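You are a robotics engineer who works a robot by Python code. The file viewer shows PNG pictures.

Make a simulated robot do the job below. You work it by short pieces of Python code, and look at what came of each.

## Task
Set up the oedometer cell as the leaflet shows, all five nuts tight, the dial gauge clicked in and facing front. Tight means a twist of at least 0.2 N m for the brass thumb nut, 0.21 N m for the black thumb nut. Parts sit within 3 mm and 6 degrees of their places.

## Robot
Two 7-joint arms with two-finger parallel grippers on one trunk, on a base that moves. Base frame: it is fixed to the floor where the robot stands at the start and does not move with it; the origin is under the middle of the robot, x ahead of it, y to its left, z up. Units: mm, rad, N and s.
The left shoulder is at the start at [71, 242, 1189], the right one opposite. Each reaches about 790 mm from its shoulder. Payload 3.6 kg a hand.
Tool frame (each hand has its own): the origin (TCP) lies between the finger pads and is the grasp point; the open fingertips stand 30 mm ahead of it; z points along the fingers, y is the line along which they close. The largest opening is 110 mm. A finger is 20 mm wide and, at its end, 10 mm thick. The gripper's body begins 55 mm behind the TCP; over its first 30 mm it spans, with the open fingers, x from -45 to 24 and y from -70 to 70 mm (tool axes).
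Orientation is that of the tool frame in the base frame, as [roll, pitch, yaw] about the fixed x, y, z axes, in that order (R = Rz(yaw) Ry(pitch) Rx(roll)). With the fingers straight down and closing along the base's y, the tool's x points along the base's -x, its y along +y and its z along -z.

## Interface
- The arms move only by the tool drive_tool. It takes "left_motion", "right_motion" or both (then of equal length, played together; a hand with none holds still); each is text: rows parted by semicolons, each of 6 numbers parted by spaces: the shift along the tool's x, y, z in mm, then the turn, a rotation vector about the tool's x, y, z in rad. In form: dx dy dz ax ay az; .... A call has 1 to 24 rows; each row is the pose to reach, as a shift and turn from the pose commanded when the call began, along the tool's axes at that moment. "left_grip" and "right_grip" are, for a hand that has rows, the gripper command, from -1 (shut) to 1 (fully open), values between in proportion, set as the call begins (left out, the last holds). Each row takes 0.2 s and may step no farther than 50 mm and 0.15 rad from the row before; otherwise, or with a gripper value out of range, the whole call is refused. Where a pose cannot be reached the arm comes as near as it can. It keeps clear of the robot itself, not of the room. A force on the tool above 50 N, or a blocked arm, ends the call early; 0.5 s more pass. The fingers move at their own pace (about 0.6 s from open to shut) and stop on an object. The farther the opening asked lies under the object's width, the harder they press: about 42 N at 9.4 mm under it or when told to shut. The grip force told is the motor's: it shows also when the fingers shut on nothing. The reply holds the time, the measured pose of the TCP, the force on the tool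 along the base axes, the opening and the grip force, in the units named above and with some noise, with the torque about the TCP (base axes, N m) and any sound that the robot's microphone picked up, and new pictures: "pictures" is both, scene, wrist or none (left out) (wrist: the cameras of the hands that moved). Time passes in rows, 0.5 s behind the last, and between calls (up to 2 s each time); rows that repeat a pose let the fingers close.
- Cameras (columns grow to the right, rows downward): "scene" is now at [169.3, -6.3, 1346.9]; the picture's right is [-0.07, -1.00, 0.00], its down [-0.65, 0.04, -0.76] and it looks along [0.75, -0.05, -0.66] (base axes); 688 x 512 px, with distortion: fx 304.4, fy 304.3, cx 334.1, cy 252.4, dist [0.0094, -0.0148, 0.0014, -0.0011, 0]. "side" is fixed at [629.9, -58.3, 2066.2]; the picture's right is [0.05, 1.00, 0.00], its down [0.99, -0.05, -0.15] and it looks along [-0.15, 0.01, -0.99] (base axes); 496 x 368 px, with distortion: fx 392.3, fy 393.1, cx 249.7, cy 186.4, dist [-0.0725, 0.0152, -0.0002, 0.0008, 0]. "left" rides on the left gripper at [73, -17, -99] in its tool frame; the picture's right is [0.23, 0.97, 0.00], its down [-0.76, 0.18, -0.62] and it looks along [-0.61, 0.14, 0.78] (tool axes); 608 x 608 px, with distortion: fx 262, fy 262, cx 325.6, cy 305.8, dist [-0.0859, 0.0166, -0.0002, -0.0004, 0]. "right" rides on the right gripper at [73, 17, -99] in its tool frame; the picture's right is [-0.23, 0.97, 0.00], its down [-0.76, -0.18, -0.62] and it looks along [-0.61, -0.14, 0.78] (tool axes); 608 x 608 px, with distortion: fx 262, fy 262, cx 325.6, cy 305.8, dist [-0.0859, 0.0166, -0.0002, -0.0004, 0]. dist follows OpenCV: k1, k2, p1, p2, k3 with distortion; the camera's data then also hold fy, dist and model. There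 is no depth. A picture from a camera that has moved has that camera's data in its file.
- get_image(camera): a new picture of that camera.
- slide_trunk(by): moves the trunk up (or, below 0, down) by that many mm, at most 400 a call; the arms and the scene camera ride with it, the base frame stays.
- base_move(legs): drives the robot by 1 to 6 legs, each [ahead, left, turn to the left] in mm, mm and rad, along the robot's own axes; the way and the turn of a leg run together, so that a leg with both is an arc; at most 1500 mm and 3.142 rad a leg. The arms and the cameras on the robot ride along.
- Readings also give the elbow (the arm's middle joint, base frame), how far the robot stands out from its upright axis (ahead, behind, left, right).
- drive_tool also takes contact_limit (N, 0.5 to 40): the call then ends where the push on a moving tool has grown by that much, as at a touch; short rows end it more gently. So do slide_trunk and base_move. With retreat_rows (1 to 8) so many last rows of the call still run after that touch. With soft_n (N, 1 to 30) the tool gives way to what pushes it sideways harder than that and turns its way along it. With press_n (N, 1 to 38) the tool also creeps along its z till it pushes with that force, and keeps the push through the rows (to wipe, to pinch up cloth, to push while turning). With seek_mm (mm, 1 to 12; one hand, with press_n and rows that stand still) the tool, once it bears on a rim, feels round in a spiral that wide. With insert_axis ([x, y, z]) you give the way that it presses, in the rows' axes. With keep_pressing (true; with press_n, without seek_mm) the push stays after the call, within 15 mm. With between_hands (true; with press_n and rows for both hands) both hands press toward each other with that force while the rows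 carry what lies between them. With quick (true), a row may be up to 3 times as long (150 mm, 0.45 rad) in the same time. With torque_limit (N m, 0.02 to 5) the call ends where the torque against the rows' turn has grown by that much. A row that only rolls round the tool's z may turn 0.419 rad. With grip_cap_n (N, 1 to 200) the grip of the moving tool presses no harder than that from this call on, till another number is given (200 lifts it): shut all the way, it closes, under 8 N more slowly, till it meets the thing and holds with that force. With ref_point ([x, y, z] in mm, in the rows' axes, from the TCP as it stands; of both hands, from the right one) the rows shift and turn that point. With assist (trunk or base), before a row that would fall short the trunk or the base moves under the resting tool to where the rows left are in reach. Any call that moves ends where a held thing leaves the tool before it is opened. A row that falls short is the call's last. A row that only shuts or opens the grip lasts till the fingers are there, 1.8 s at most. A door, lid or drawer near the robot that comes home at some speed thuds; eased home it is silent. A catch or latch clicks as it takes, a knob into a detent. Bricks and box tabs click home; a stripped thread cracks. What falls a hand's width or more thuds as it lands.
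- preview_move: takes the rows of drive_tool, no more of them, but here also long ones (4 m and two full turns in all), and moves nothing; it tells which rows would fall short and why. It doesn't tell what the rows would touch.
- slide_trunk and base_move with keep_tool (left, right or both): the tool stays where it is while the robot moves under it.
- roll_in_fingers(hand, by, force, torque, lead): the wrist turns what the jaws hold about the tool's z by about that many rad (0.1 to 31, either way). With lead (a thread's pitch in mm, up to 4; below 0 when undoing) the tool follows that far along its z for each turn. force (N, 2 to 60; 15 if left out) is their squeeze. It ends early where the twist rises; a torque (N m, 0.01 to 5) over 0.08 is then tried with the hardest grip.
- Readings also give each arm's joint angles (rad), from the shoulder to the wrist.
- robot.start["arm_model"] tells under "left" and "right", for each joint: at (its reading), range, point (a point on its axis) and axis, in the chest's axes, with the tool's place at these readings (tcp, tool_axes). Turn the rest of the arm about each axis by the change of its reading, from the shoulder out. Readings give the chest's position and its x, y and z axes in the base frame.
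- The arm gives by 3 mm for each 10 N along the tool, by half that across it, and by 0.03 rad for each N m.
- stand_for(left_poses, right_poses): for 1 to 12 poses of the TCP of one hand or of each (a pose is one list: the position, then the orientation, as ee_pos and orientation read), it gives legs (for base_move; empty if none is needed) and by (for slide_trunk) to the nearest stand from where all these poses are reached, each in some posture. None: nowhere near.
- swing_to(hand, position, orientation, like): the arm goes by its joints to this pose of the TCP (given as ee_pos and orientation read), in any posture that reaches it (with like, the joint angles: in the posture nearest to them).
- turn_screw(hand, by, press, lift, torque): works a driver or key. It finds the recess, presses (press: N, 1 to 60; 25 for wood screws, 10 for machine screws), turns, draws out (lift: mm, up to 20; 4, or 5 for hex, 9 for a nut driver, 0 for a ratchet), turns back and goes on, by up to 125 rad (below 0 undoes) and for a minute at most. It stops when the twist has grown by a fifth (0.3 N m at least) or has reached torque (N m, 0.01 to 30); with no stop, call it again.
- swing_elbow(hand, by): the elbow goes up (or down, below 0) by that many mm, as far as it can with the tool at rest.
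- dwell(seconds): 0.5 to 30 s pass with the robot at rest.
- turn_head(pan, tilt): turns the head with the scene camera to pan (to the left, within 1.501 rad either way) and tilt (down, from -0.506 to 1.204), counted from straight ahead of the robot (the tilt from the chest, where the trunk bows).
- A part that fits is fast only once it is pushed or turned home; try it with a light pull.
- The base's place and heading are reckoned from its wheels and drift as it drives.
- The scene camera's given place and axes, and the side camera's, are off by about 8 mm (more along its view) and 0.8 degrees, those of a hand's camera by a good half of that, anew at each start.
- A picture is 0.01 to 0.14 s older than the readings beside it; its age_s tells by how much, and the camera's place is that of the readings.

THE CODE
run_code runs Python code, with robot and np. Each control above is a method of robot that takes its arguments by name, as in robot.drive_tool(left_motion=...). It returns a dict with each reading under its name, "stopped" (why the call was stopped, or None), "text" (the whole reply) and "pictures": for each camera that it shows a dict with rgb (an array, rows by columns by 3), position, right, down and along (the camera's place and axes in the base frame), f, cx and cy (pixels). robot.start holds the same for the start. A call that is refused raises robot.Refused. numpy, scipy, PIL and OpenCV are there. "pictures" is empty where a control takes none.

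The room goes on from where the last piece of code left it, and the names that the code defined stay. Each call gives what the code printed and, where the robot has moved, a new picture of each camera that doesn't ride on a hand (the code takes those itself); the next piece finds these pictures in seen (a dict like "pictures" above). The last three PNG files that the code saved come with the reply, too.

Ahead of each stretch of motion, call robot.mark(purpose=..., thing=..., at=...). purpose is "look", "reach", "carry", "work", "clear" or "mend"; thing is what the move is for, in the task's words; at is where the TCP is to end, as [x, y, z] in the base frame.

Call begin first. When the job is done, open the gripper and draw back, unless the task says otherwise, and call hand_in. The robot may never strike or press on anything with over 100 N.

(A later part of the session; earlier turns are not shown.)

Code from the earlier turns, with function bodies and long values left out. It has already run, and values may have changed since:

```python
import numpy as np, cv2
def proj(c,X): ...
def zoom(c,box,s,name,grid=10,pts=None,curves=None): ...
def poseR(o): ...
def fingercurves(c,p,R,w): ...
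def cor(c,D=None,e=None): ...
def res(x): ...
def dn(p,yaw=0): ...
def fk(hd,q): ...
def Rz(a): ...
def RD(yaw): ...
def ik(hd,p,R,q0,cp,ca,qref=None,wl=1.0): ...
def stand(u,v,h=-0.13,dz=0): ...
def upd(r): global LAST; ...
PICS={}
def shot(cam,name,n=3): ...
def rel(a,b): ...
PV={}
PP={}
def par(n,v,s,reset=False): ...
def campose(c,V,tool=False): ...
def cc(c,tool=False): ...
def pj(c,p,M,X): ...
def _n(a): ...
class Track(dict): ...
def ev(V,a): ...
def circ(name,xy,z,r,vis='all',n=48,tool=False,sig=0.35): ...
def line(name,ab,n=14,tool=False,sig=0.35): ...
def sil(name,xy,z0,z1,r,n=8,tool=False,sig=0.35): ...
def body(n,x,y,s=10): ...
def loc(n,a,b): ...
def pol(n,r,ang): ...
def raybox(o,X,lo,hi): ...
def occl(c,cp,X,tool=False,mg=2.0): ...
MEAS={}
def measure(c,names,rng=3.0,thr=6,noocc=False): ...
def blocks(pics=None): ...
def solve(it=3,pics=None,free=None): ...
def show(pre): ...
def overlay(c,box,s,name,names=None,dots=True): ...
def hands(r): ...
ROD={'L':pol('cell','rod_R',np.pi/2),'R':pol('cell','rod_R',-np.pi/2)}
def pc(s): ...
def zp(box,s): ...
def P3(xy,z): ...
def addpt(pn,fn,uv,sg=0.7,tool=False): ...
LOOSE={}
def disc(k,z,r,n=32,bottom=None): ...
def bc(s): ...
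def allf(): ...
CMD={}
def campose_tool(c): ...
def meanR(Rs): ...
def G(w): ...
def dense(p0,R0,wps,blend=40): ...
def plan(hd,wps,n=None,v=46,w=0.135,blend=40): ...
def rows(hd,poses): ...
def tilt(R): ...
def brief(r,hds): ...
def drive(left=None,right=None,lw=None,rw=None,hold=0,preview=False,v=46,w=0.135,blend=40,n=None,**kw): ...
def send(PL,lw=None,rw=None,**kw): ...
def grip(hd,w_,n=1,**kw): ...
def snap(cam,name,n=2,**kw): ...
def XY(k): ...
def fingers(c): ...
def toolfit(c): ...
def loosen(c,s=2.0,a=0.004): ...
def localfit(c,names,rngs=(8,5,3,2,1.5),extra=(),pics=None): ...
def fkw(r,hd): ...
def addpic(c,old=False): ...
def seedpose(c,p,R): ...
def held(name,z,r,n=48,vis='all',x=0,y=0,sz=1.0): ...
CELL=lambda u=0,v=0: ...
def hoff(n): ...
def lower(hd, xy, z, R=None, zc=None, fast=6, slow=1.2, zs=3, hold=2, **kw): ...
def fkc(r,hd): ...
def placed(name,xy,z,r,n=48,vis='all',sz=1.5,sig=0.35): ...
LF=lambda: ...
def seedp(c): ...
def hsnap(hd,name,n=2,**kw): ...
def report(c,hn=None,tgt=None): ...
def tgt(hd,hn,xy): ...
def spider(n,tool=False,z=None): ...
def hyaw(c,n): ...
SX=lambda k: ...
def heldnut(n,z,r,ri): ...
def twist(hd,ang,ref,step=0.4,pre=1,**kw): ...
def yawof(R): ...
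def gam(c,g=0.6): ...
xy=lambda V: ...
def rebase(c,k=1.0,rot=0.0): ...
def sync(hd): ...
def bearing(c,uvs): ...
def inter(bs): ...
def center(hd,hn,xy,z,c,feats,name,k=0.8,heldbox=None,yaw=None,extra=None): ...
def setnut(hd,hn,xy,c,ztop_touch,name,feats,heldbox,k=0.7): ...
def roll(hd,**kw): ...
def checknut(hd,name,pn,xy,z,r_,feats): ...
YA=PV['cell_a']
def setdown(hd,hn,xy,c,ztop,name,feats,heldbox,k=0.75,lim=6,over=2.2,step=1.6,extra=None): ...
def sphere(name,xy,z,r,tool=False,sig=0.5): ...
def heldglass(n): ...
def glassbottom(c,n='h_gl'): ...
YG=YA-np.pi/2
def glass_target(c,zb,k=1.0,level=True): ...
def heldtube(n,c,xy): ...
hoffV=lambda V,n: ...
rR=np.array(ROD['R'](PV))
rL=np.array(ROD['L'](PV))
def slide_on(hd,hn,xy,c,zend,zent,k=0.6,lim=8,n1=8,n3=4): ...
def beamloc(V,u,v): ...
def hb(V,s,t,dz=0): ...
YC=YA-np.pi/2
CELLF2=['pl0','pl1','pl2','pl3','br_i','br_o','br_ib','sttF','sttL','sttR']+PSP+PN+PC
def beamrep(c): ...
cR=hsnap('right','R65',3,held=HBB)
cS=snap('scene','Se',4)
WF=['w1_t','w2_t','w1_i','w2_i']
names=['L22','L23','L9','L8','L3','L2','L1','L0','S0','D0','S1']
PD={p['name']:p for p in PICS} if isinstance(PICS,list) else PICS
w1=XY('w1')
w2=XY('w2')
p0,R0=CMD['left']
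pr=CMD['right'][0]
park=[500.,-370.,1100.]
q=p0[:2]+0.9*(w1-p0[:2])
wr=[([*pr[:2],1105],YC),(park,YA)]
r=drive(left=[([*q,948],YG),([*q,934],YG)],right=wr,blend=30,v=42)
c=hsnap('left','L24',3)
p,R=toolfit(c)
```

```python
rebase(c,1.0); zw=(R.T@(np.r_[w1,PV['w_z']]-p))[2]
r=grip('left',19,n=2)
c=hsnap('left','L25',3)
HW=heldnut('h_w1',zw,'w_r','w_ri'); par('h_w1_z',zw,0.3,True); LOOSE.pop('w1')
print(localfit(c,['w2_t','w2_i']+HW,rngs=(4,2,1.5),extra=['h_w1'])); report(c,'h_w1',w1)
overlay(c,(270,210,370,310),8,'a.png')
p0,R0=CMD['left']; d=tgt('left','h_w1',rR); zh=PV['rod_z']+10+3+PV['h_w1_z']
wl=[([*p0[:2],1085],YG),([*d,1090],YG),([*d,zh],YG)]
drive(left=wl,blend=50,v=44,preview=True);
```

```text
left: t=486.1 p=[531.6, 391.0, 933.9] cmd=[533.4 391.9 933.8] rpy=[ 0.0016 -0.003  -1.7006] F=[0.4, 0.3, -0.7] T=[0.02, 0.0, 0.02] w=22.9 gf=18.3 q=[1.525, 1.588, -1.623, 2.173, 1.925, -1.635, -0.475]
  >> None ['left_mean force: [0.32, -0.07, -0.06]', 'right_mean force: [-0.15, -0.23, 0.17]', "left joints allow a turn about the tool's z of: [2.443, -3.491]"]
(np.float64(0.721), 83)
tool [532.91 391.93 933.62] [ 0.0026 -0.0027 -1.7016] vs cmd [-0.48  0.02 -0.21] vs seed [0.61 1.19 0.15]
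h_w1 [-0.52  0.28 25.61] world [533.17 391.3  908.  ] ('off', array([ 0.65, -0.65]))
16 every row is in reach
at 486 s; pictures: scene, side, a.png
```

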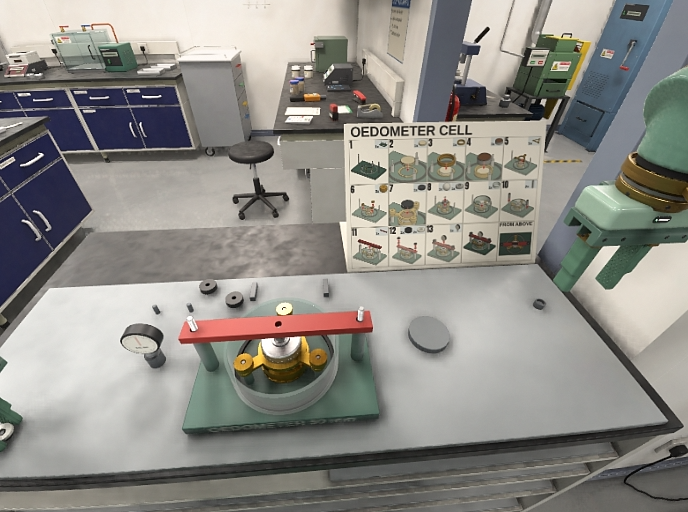

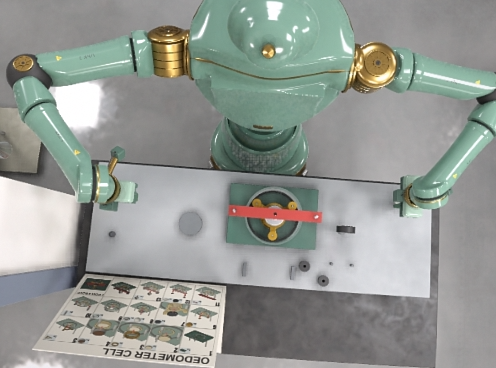

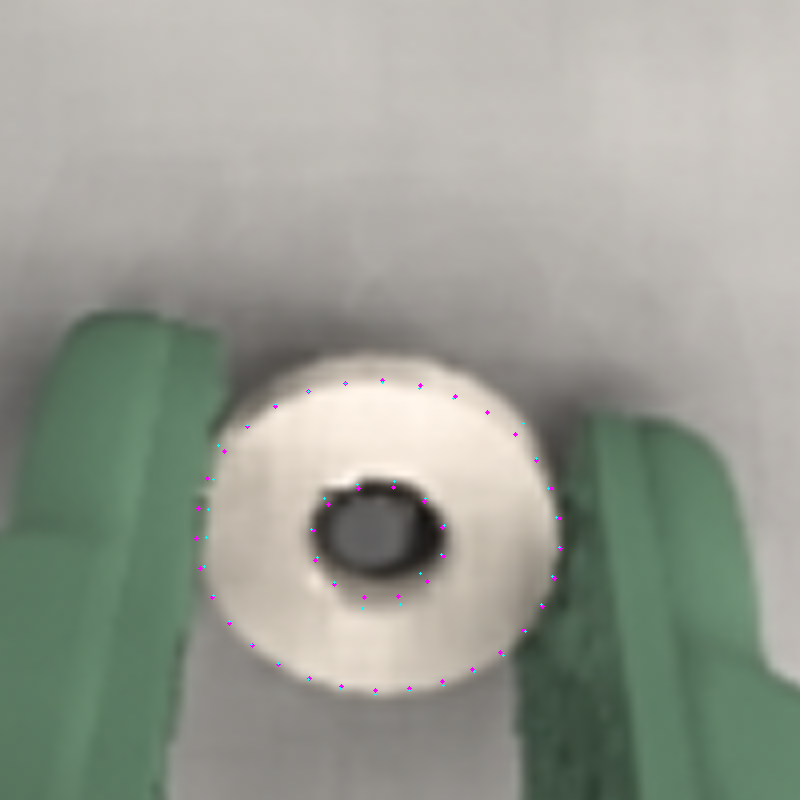

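```python
par('pb_x',559.2,0.7,True);par('pb_y',16.3,0.7,True);par('pb_a',YA-0.003,0.005,True);par('pb_z',1008.5,0.4,True)
def pbl(V,u,v):
    a=V['pb_a']; return (V['pb_x']+u*np.cos(a)-v*np.sin(a),V['pb_y']+u*np.sin(a)+v*np.cos(a))
for sg in (1,-1):
    line(f'pbe{sg}',lambda V,cp,sg=sg:([*pbl(V,sg*V['beam_hx'],-V['beam_hy']),V['pb_z']],[*pbl(V,sg*V['beam_hx'],V['beam_hy']),V['pb_z']]),40)
    line(f'pbs{sg}',lambda V,cp,sg=sg:([*pbl(V,-V['beam_hx'],sg*V['beam_hy']),V['pb_z']],[*pbl(V,V['beam_hx'],sg*V['beam_hy']),V['pb_z']]),8)
circ('pbC',lambda V:pbl(V,0,0),'pb_z','bc_r',n=20)
for k in 'LR': sil('rodu'+k,ROD[k],1011,1027,'rod_r',n=6)
PB=['pbe1','pbe-1','pbs1','pbs-1','pbC']; RU=['roduL+','roduL-','roduR+','roduR-']
occl0=occl
def occl(c,cp,X,tool=False,mg=2.0):
    oc=occl0(c,cp,X,tool,mg)
    if not tool and c.get('beam'):
        a=PV['pb_a']; Rb=np.array([[np.cos(a),-np.sin(a),0],[np.sin(a),np.cos(a),0],[0,0,1]]); o=np.array([PV['pb_x'],PV['pb_y'],0])
        oc|=raybox((cp-o)@Rb,(X-o)@Rb,[-16,-128,995],[16,128,1009])&(X[:,2]<1000)
    return oc
robot.mark(purpose='carry',thing='washer',at=[float(d[0]),float(d[1]),1041.])
r=drive(left=wl,blend=50,v=44)
HWB={'left':[([-14,-14,24],[14,14,30])]}
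FW=CELLF2+PB+RU
c=hsnap('left','L26',3,held=HWB,beam=True)
print(localfit(c,FW+HW+LF(),extra=['h_w1_x','h_w1_y','pb_'])); report(c,'h_w1',rR); show('pb_')
overlay(c,(130,0,500,380),3.0,'a.png');
```

```text
left: t=489.8 p=[543.5, -94.2, 1070.0] cmd=[ 545.1  -93.4 1068.4] rpy=[ 0.0036 -0.003  -1.7006] F=[0.6, 0.6, 0.4] T=[0.0, -0.01, 0.0] w=22.9 gf=18.7 q=[1.833, 0.042, -1.485, 1.571, 2.37, -2.037, 0.656]
  >> None ["left joints allow a turn about the tool's z of: [4.189, -2.967]"]
(np.float64(0.644), 291)
tool [ 543.75  -93.24 1071.55] [-0.0011 -0.0017 -1.7038] vs cmd [-1.31  0.2   3.19] vs seed [0.86 1.12 0.34]
h_w1 [-0.68  0.2  25.61] world [ 543.82  -93.98 1045.93] ('off', array([-1.44,  0.01]))
pb_x=559.33(0.081)  pb_y=16.32(0.096)  pb_a=-0.1351(0.00096)  pb_z=1008.39(0.26)
at 490 s; pictures: scene, side, a.png
```

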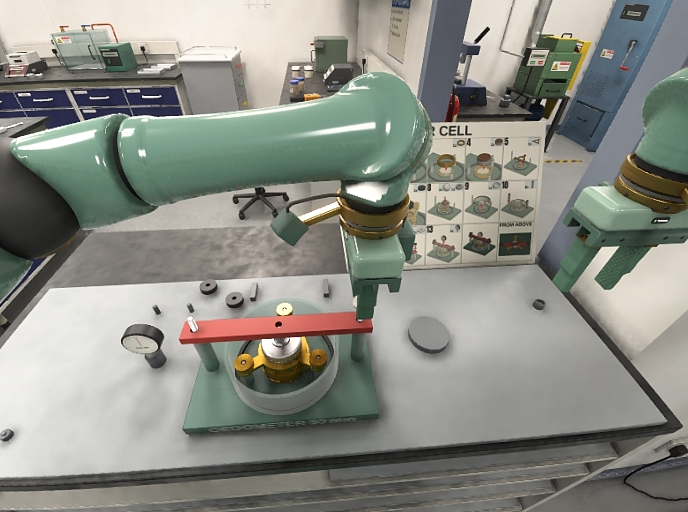

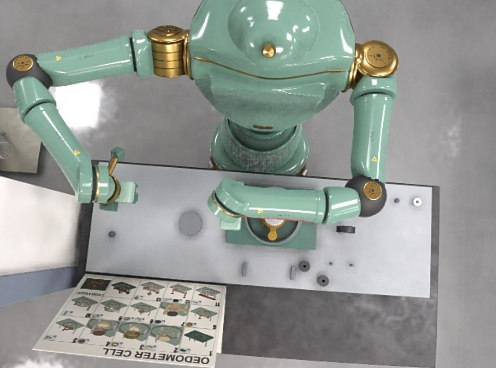

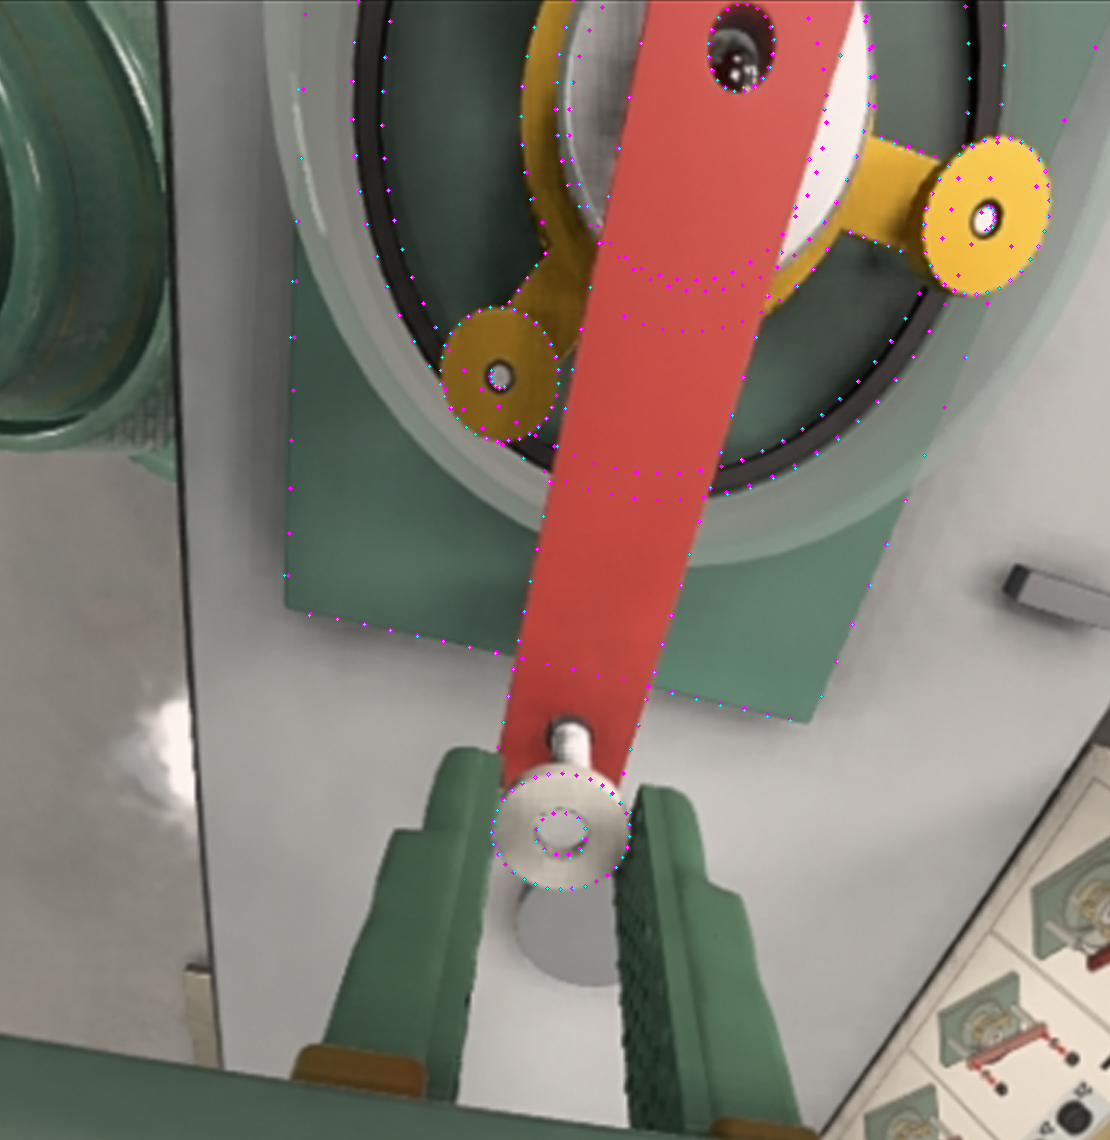

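```python
def center2(hd,hn,xy,z,c,feats,name,hb_,k=0.85,n=2):
    rebase(c,1.0); p0,R0=CMD[hd]; d=tgt(hd,hn,xy)-p0[:2]
    drive(**{hd:[([*(p0[:2]+k*d),z],R0)]},n=n)
    c2=hsnap(hd,name,3,held=hb_,beam=True)
    print(localfit(c2,feats,rngs=(5,3,2,1.5),extra=[hn+'_x',hn+'_y'])); report(c2,hn,np.array(xy)); return c2
c=center2('left','h_w1',rR,PV['rod_z']+3.5+3+PV['h_w1_z'],c,FW+HW+LF(),'L27',HWB)
overlay(c,(270,210,370,310),9,'a.png');
```

```text
left: t=490.5 p=[544.7, -93.7, 1061.2] cmd=[ 544.9  -93.3 1061.9] rpy=[ 0.0016 -0.003  -1.7006] F=[-0.5, 0.6, -1.0] T=[0.01, 0.0, 0.0] w=22.9 gf=18.5 q=[1.81, 0.047, -1.492, 1.574, 2.342, -2.026, 0.648]
  >> None ["left joints allow a turn about the tool's z of: [4.189, -2.967]"]
(np.float64(0.644), 274)
tool [ 545.63  -92.35 1061.44] [-0.0024 -0.0011 -1.7039] vs cmd [ 0.69  0.93 -0.42] vs seed [1.21 0.82 0.01]
h_w1 [-0.55  0.19 25.61] world [ 545.68  -92.95 1035.82] ('off', array([0.42, 1.04]))
at 491 s; pictures: scene, side, a.png
```

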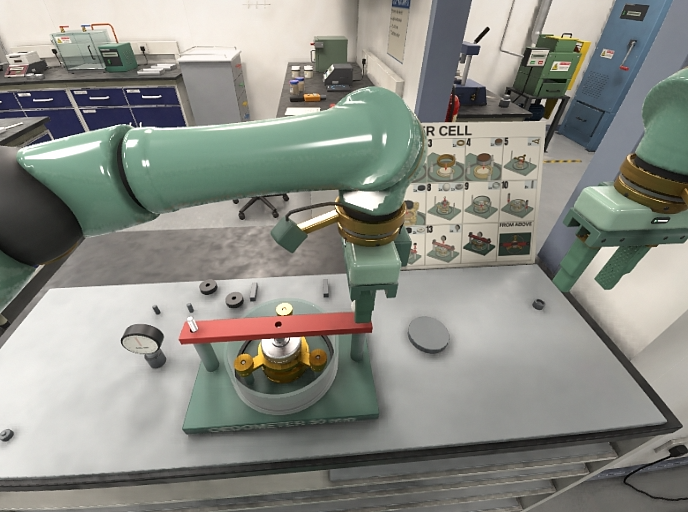

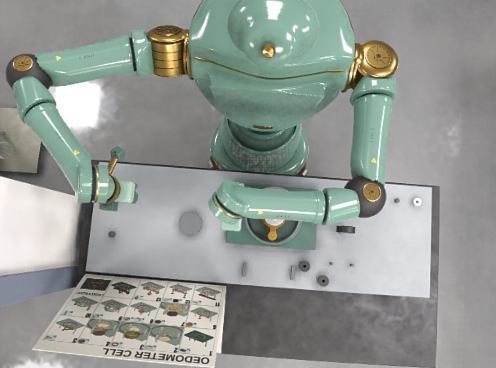

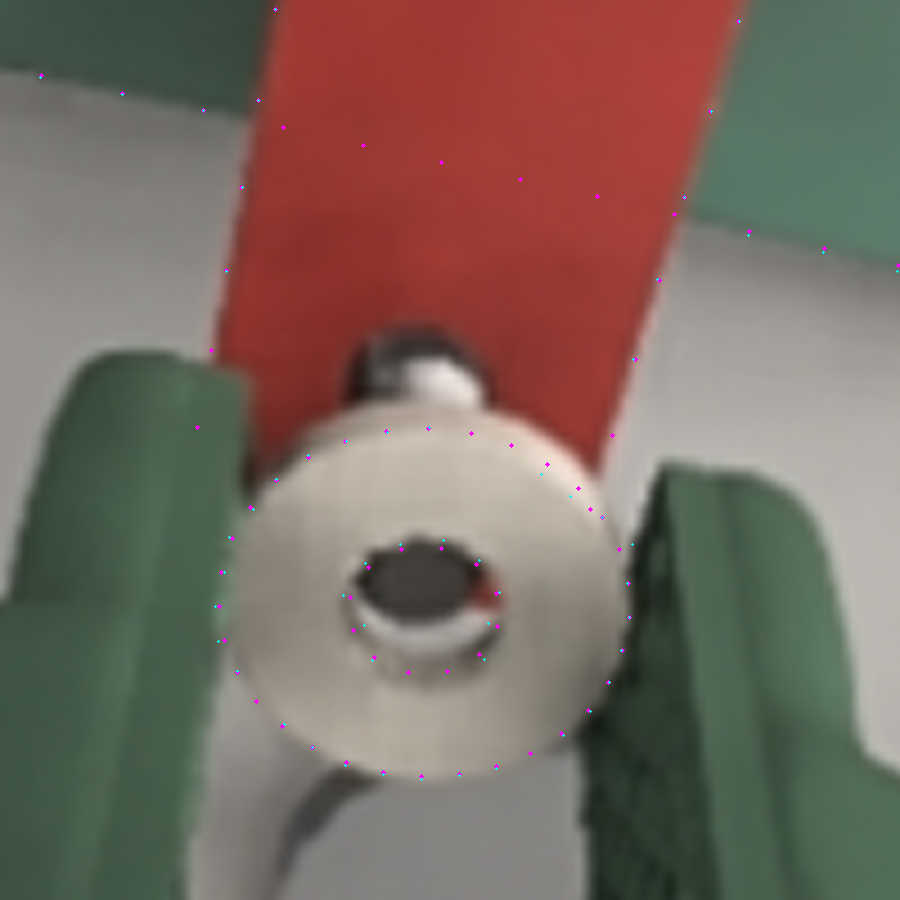

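```python
t=np.linspace(0,2*np.pi,60); C_=cc(c)
cur=[proj(C_,np.c_[rR[0]+r_*np.cos(t),rR[1]+r_*np.sin(t),np.full(60,z)]) for r_,z in ((3.9,1029.7),)]
cur.append(proj(cc(c,True),np.c_[PV['h_w1_x']+4.44*np.cos(t),PV['h_w1_y']+4.44*np.sin(t),np.full(60,PV['h_w1_z']+3)]))
zoom(c,(297,255,337,295),22,'a.png',grid=0,curves=cur)
c17=PD['L17']; C_=cc(c17)
cur=[proj(C_,np.c_[rR[0]+r_*np.cos(t),rR[1]+r_*np.sin(t),np.full(60,z)]) for r_,z in ((3.9,1029.7),)]
zoom(c17,(297,325,337,370),20,'b.png',grid=0,curves=cur);
```

```text
at 491 s; pictures: a.png, b.png
```

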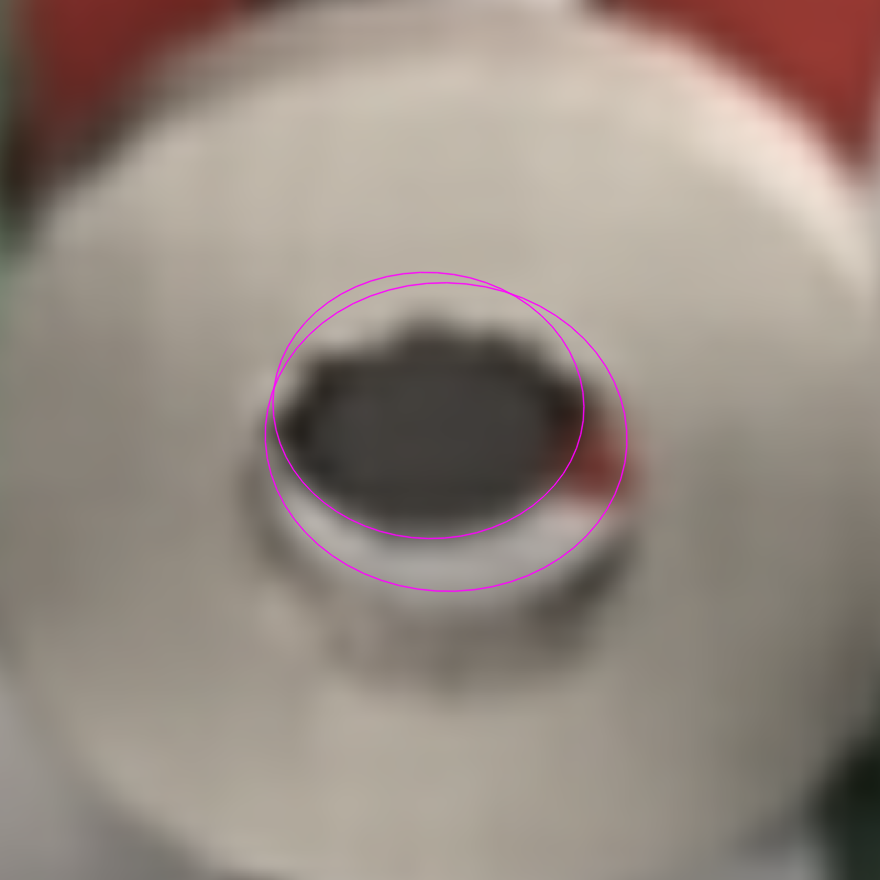

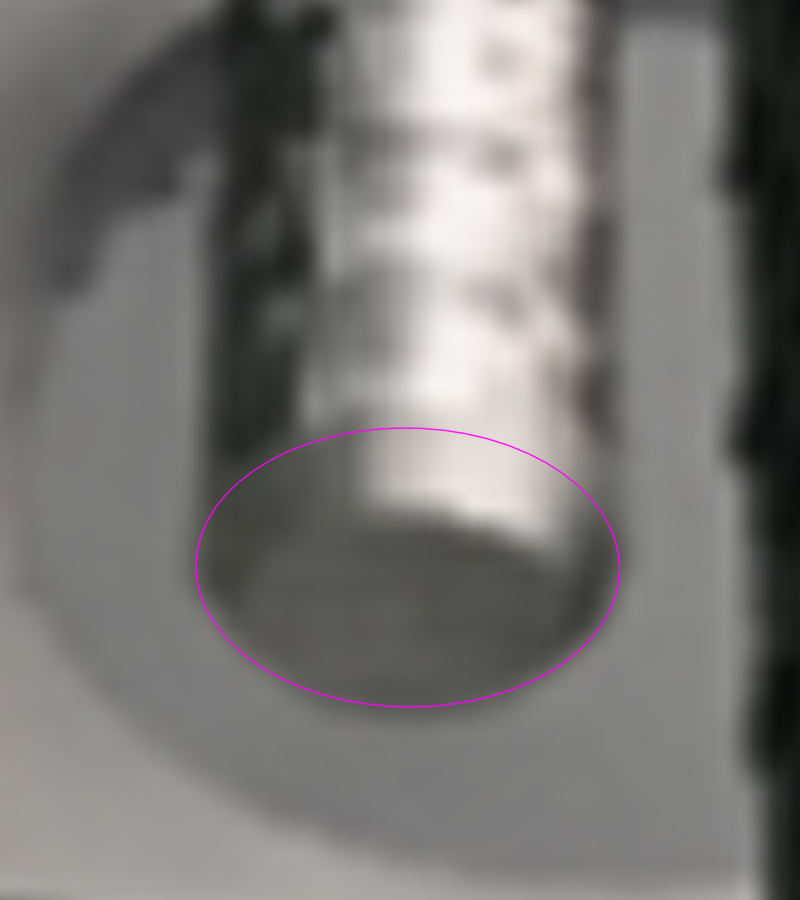

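```python
def washer_down(hn,xy,c,name,k=0.6):
    rebase(c,1.0); p0,R0=CMD['left']; d=tgt('left',hn,xy)-p0[:2]; q=p0[:2]+k*d
    zs=[p0[2]-0.5]+list(np.linspace(p0[2]-0.5,p0[2]-8,7)[1:]); zs+=list(np.linspace(zs[-1],1041.0,7)[1:])
    r=send({'left':[(np.r_[q,z],R0) for z in zs]},contact_limit=4)
    c2=hsnap('left',name,3,held=HWB,beam=True); print(localfit(c2,FW+HW+LF(),rngs=(5,3,2,1.5),extra=[hn+'_x',hn+'_y'])); report(c2,hn,np.array(xy)); return c2
c=washer_down('h_w1',rR,c,'L28')
overlay(c,(270,210,370,320),9,'a.png');
```

```text
left: t=494.0 p=[544.2, -95.8, 1042.7] cmd=[ 544.2  -95.8 1042.7] rpy=[ 0.0036 -0.001  -1.7006] F=[0.8, -0.1, 2.4] T=[0.03, -0.03, 0.0] w=22.9 gf=18.6 q=[1.77, 0.044, -1.508, 1.583, 2.288, -2.0, 0.641]
  >> stopped in row 13 (left hand): the force on the tool changed by as much as was asked; the commanded pose now lies on the row's line, as far along as the tool got ["left joints allow a turn about the tool's z of: [4.189, -3.142]", "stopped in row 13 (left hand): the force on the tool changed by as much as was asked; the commanded pose now lies on the row's line, as far along as the tool got"]
(np.float64(0.667), 259)
tool [ 544.55  -93.97 1041.94] [-0.0025 -0.0004 -1.7035] vs cmd [ 0.35  1.83 -0.76] vs seed [ 0.46  0.76 -0.53]
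h_w1 [-0.64  0.19 25.61] world [ 544.59  -94.64 1016.32] ('off', array([-0.67, -0.64]))
at 494 s; pictures: scene, side, a.png
```

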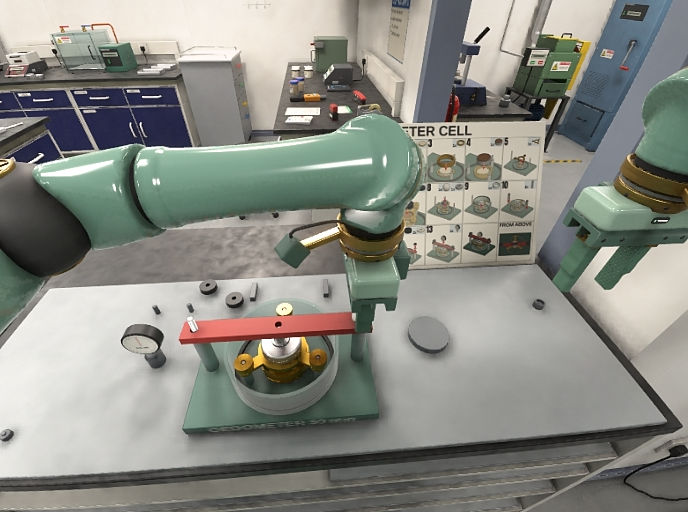

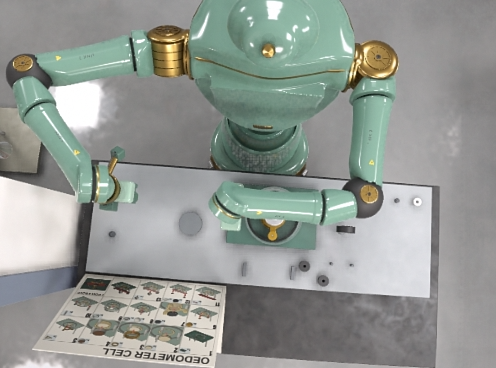

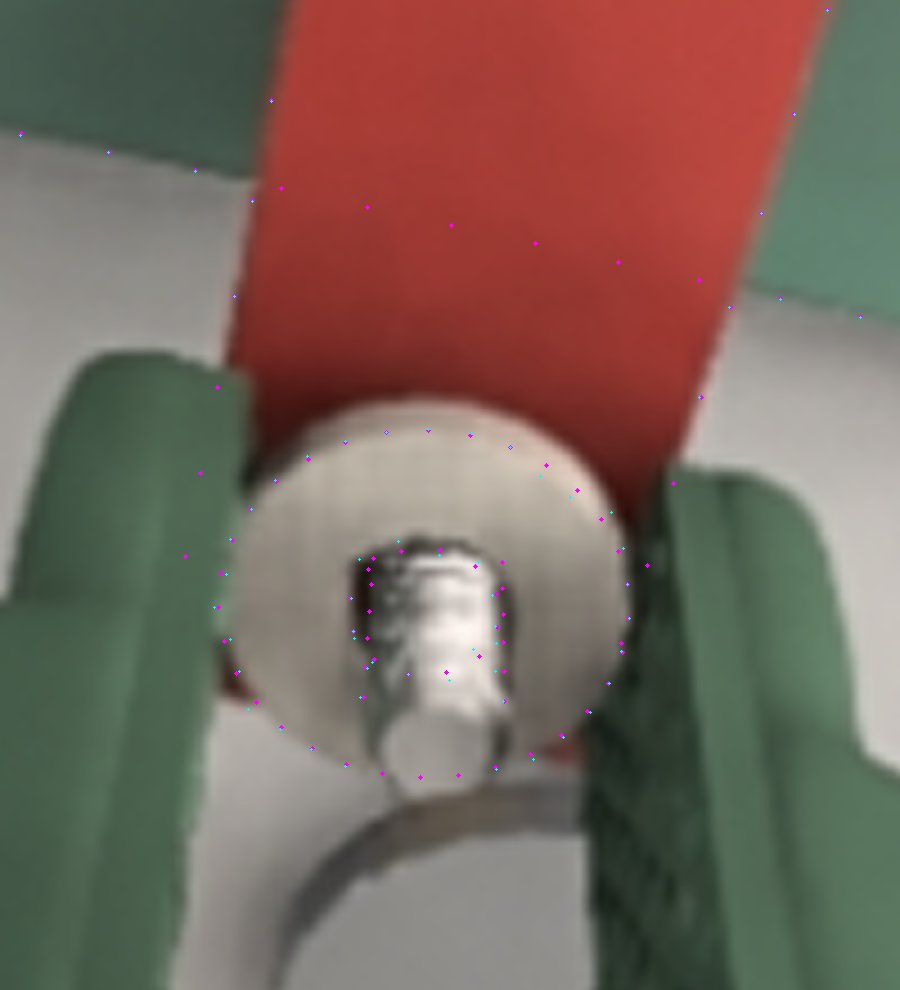

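```python
rebase(c,1.0); p0,R0=CMD['left']
robot.mark(purpose='clear',thing='washer',at=[float(p0[0]),float(p0[1]),1085.])
r=grip('left',38)
c=hsnap('left','L29',3,beam=True); print(localfit(c,FW+LF(),rngs=(4,2,1.5))); report(c)
placed('p_w1',rR,1011.5,'w_r',n=32,sz=2.5); par('p_w1_x',rR[0],0.4,True); par('p_w1_y',rR[1],0.4,True)
for rng in (5,3,2,1.5):
    measure(c,['p_w1'],rng); solve(2,pics=['L29'],free=lambda k:k.startswith('p_w1_'))
show('p_w1'); overlay(c,(270,210,370,320),9,'a.png');
```

```text
left: t=494.4 p=[545.3, -94.3, 1040.8] cmd=[ 544.6  -94.  1041.9] rpy=[ 0.0016 -0.001  -1.7016] F=[-0.1, 0.2, 0.1] T=[-0.01, 0.03, 0.03] w=38.2 gf=0.1 q=[1.768, 0.047, -1.508, 1.583, 2.288, -2.0, 0.639]
  >> None ['left_mean force: [0.21, 0.11, 1.03]', 'right_mean force: [-0.07, 0.23, -0.09]', "left joints allow a turn about the tool's z of: [4.189, -3.142]"]
(np.float64(0.69), 241)
tool [ 544.85  -93.2  1041.51] [-0.0016 -0.0014 -1.704 ] vs cmd [ 0.3   0.77 -0.42] vs seed [ 0.64  0.92 -0.14]
p_w1_x=545.69(0.057)  p_w1_y=-94.10(0.23)  p_w1_z=1012.31(0.4)
at 494 s; pictures: scene, side, a.png
```

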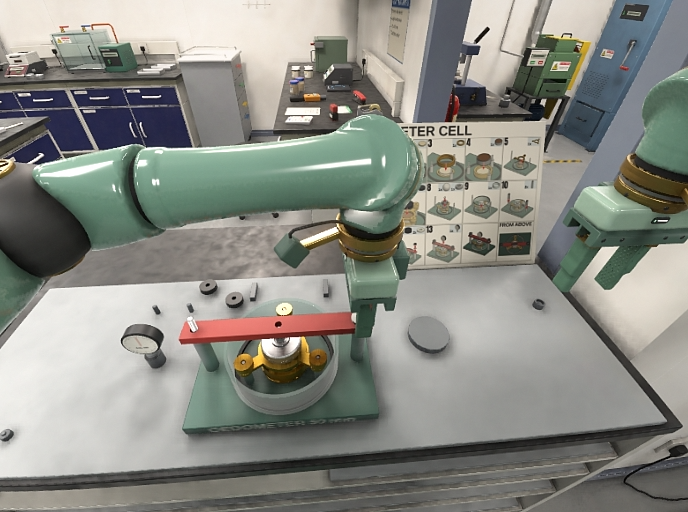

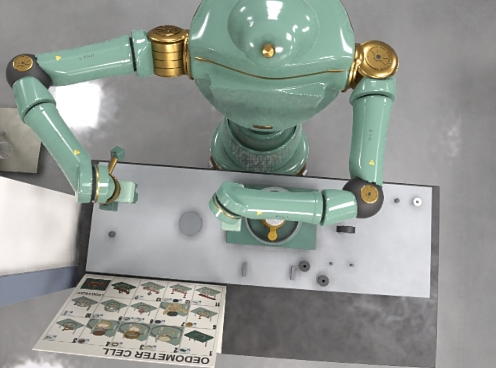

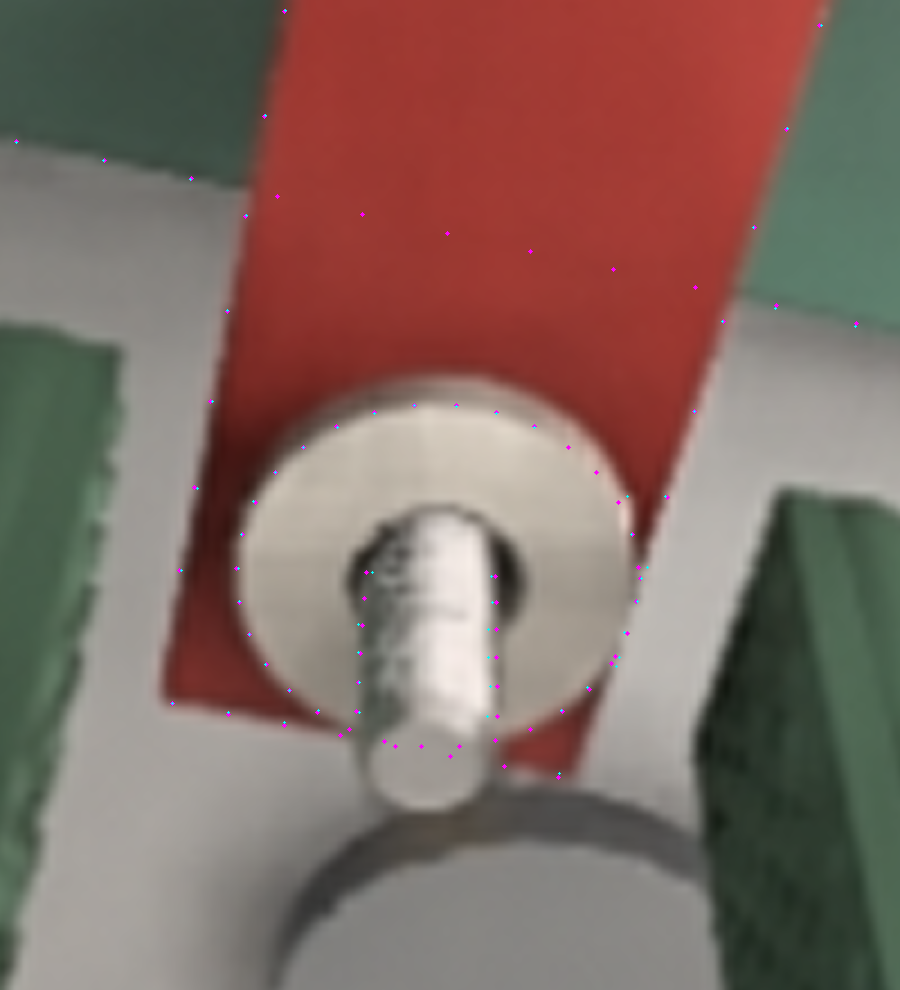

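```python
rebase(c,1.0); p0,R0=CMD['left']
robot.mark(purpose='reach',thing='second washer',at=[float(w2[0]),float(w2[1]),934.])
r=drive(left=[([*p0[:2],1090],YG),([*(0.5*p0[:2]+0.5*w2),1088],YG),([*w2,1050],YG),([*w2,956],YG)],blend=30,v=44)
c=hsnap('left','L30',3)
print(localfit(c,['w2_t','w2_i'],rngs=(10,6,3,2,1.5))); report(c); p,R=toolfit(c); print(R.T@(np.r_[w2,PV['w_z']]-p))
overlay(c,(220,120,440,340),4,'a.png');
```

```text
left: t=498.2 p=[541.7, 449.0, 953.4] cmd=[540.3 451.4 956. ] rpy=[ 0.0016 -0.001  -1.7006] F=[0.3, 0.5, 0.6] T=[0.03, 0.03, -0.02] w=38.2 gf=0.1 q=[1.48, 1.667, -1.517, 2.033, 2.021, -1.679, -0.682]
  >> None ["left joints allow a turn about the tool's z of: [2.269, -3.665]"]
(np.float64(0.68), 40)
tool [543.26 450.33 953.65] [ 0.0033 -0.0008 -1.7023] vs cmd [ 2.99 -1.09 -2.35] vs seed [ 1.22  0.66 -0.03]
[ 0.71913806 -3.25718565 45.42871603]
at 498 s; pictures: scene, side, a.png
```

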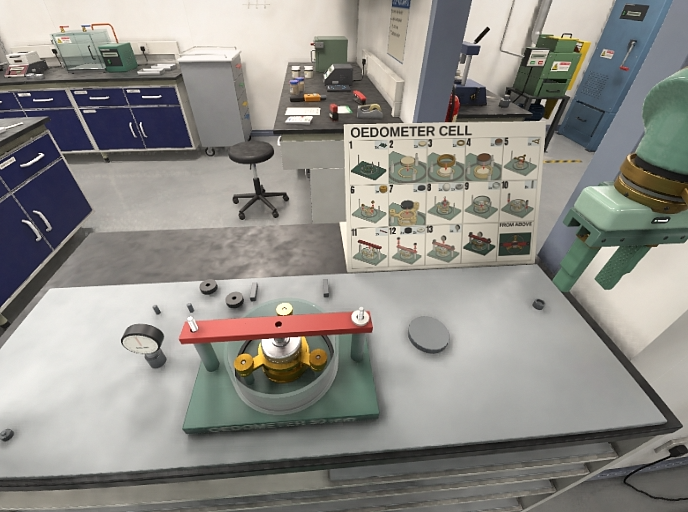

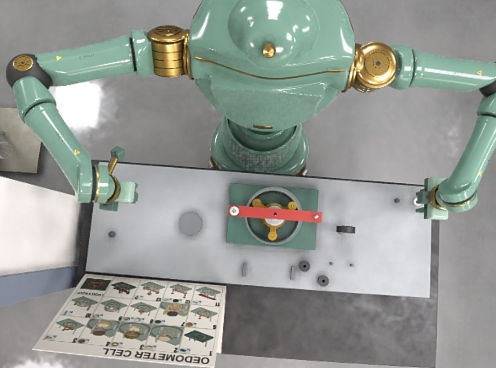

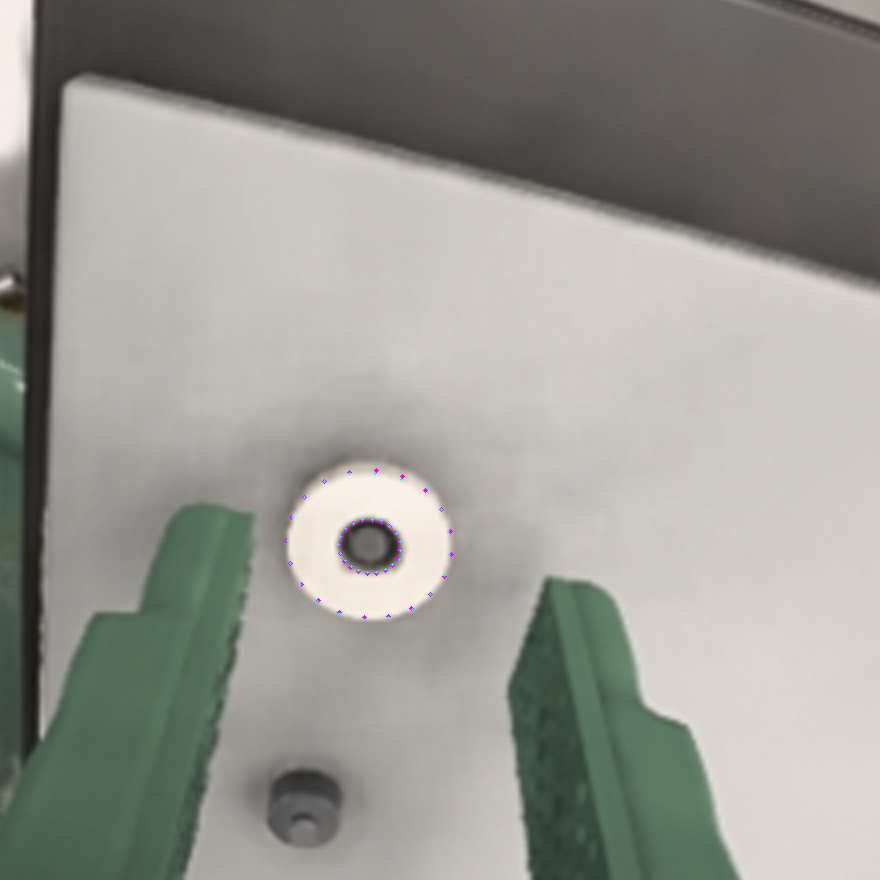

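```python
rebase(c,1.0); p0,R0=CMD['left']
q=p0[:2]+0.95*(w2-p0[:2])
r=drive(left=[([*q,946],YG),([*q,934.3],YG)],blend=3,v=9)
c=hsnap('left','L31',3)
print(localfit(c,['w2_t','w2_i'],rngs=(8,4,2,1.5))); report(c); p,R=toolfit(c); a=R.T@(np.r_[w2,PV['w_z']]-p); print(a)
if abs(a[1])<1.6 and abs(a[0])<3 and 23.5<a[2]<27.5:
    rebase(c,1.0); r=grip('left',19,n=2)
    c=hsnap('left','L32',3)
    HW=heldnut('h_w2',a[2],'w_r','w_ri'); par('h_w2_z',a[2],0.3,True); LOOSE.pop('w2')
    print(localfit(c,HW,rngs=(4,2,1.5),extra=['h_w2'])); show('h_w2')
overlay(c,(270,210,370,310),8,'a.png');
```

```text
left: t=499.2 p=[537.7, 449.8, 934.8] cmd=[540.4 451.4 934.3] rpy=[ 0.0016 -0.001  -1.7006] F=[0.0, 0.8, -0.3] T=[0.0, -0.01, -0.01] w=38.2 gf=0.1 q=[1.447, 1.669, -1.552, 2.037, 1.958, -1.597, -0.71]
  >> None ["left joints allow a turn about the tool's z of: [2.269, -3.665]"]
(np.float64(0.77), 40)
tool [538.51 450.69 933.9 ] [ 0.003  -0.0026 -1.7002] vs cmd [-1.9  -0.67 -0.4 ] vs seed [ 0.91  0.61 -0.52]
[ 1.01136661  1.56769422 25.69165316]
left: t=500.0 p=[538.3, 449.5, 934.9] cmd=[538.5 450.7 933.9] rpy=[ 0.0016 -0.001  -1.7006] F=[0.3, 0.0, 0.4] T=[-0.03, -0.02, -0.01] w=23.0 gf=16.9 q=[1.447, 1.667, -1.55, 2.035, 1.96, -1.6, -0.71]
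  >> None ['left_mean force: [-0.01, -0.01, 0.24]', 'right_mean force: [0.04, 0.07, -0.18]', "left joints allow a turn about the tool's z of: [2.269, -3.665]"]
(np.float64(0.949), 42)
h_w2_x=0.45(0.17)  h_w2_y=0.22(0.066)  h_w2_z=26.14(0.25)
at 500 s; pictures: scene, side, a.png
```

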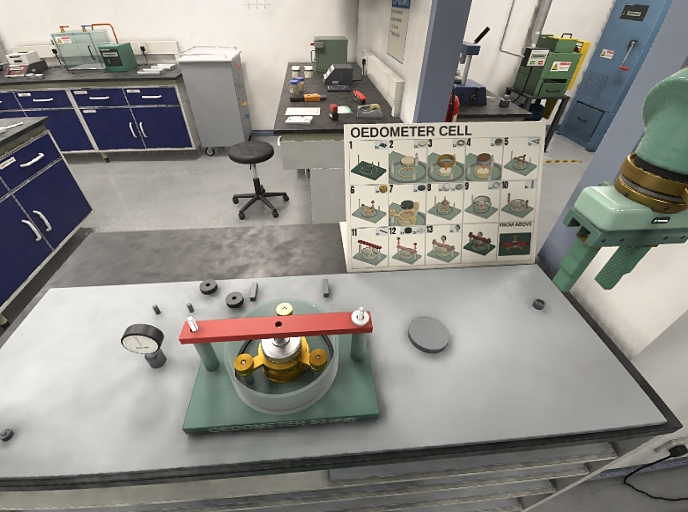

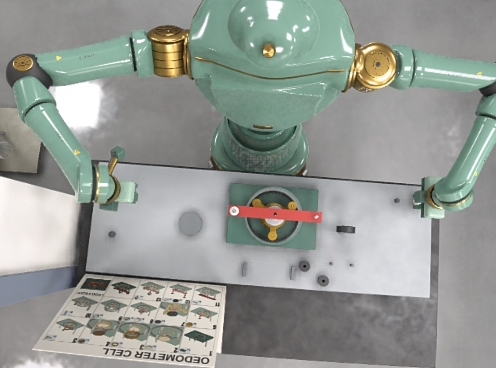

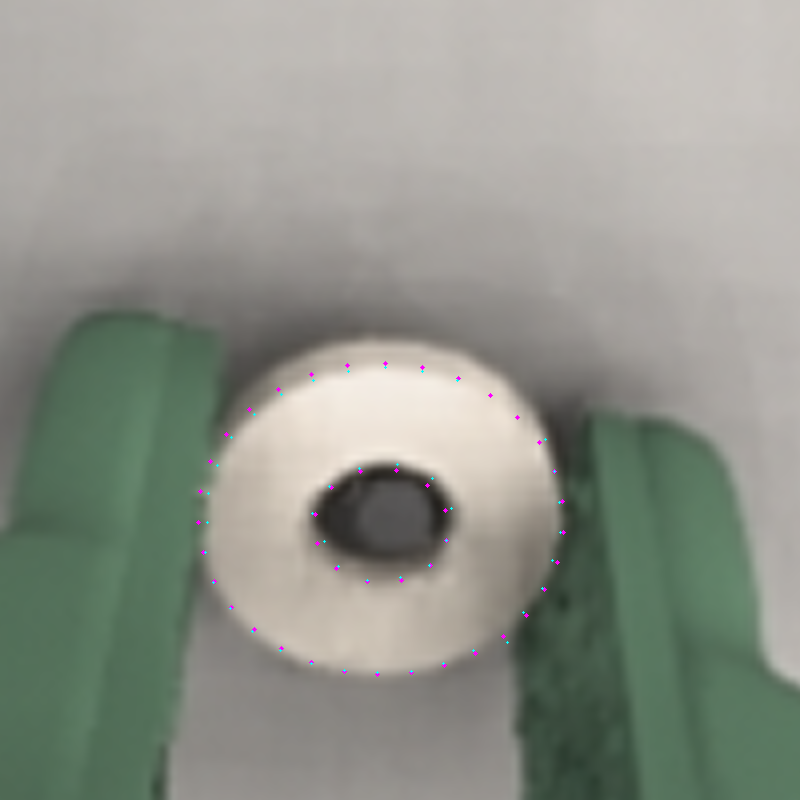

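```python
p0,R0=CMD['left']; d=tgt('left','h_w2',rL); zh=PV['rod_z']+10+3+PV['h_w2_z']
robot.mark(purpose='carry',thing='second washer',at=[float(d[0]),float(d[1]),1042.])
r=drive(left=[([*p0[:2],1080],YG),([*d,1088],YG),([*d,zh],YG)],blend=55,v=42)
c=hsnap('left','L33',3,held=HWB,beam=True)
print(localfit(c,FW+HW+LF(),extra=['h_w2_x','h_w2_y'])); report(c,'h_w2',rL)
overlay(c,(130,0,500,380),3.0,'a.png');
```

```text
left: t=503.1 p=[573.5, 125.2, 1071.1] cmd=[ 573.4  124.3 1068.9] rpy=[ 0.0016 -0.001  -1.7006] F=[0.5, 0.6, 0.1] T=[0.02, -0.03, -0.01] w=23.0 gf=16.8 q=[1.777, 0.737, -1.408, 2.042, 2.452, -2.147, 0.501]
  >> None ["left joints allow a turn about the tool's z of: [4.014, -3.316]"]
(np.float64(0.735), 180)
tool [ 574.45  126.75 1070.2 ] [-0.0009 -0.0029 -1.7031] vs cmd [1.06 2.48 1.32] vs seed [ 1.52  0.39 -0.56]
h_w2 [ 0.44  0.33 26.14] world [ 574.8   127.07 1044.06] ('off', array([1.14, 2.37]))
at 503 s; pictures: scene, side, a.png
```

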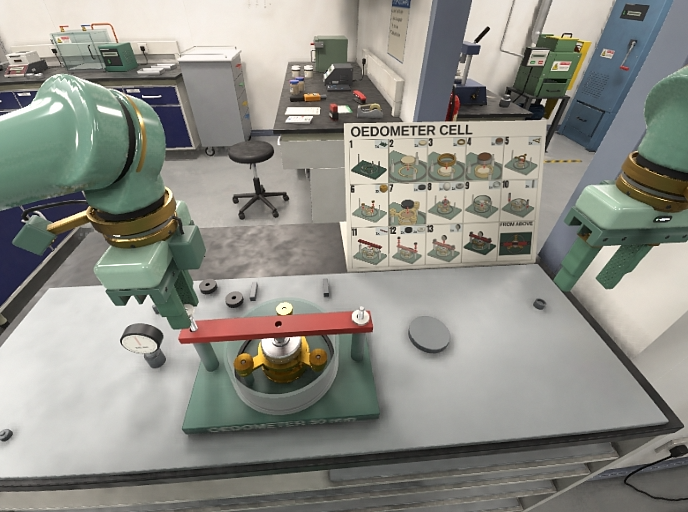

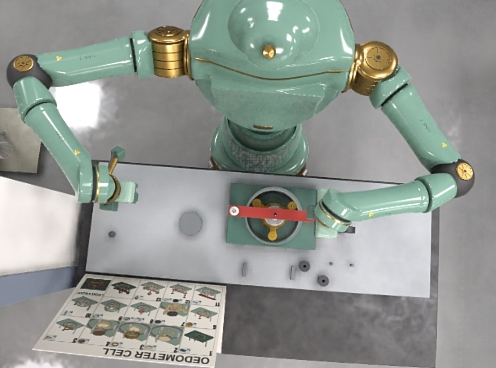

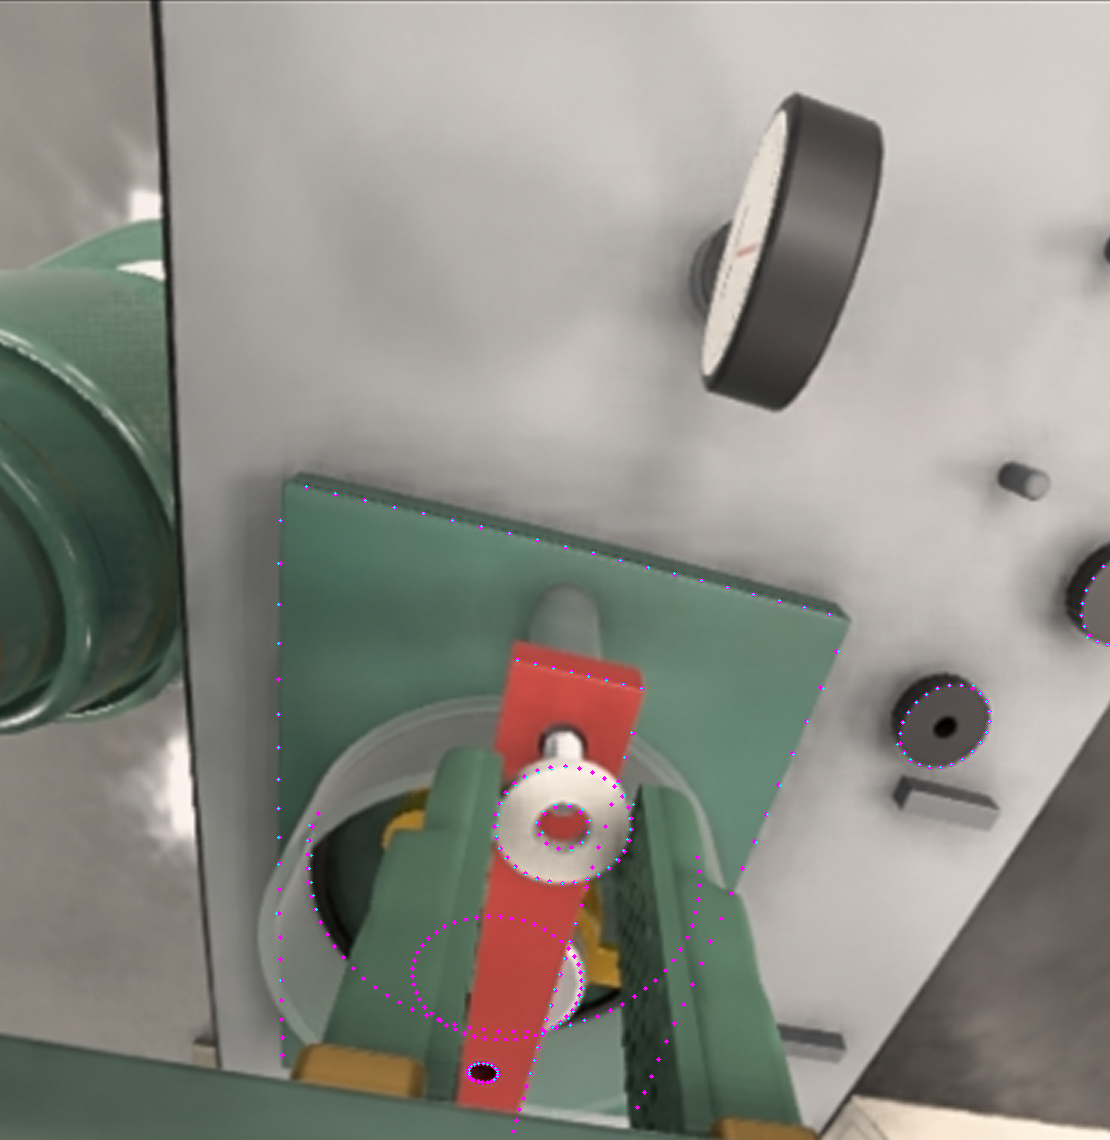

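```python
c=center2('left','h_w2',rL,PV['rod_z']+3.5+3+PV['h_w2_z'],c,FW+HW+LF(),'L34',HWB,k=0.85)
def rodcheck(c,xy,hn,dz,ri,name='a.png',box=(292,250,342,300)):
    t=np.linspace(0,2*np.pi,60)
    cur=[proj(cc(c),np.c_[xy[0]+3.7*np.cos(t),xy[1]+3.7*np.sin(t),np.full(60,1029.7)])]
    cur.append(proj(cc(c,True),np.c_[PV[hn+'_x']+ri*np.cos(t),PV[hn+'_y']+ri*np.sin(t),np.full(60,PV[hn+'_z']+dz)]))
    zoom(c,box,18,name,grid=0,curves=cur)
rodcheck(c,rL,'h_w2',3,4.5)
```

```text
left: t=503.7 p=[571.3, 123.0, 1063.0] cmd=[ 573.5  124.7 1062.4] rpy=[ 0.0016 -0.001  -1.7006] F=[0.2, -0.8, -0.2] T=[-0.01, 0.01, -0.01] w=23.0 gf=17.2 q=[1.758, 0.731, -1.41, 2.051, 2.424, -2.135, 0.504]
  >> None ["left joints allow a turn about the tool's z of: [4.014, -3.316]"]
(np.float64(0.759), 176)
tool [ 573.    124.21 1061.81] [-0.0004 -0.0027 -1.7023] vs cmd [-0.46 -0.47 -0.57] vs seed [ 2.21  0.49 -1.24]
h_w2 [ 0.44  0.32 26.14] world [ 573.35  124.53 1035.67] ('off', array([-0.31, -0.17]))
at 504 s; pictures: scene, side, a.png
```

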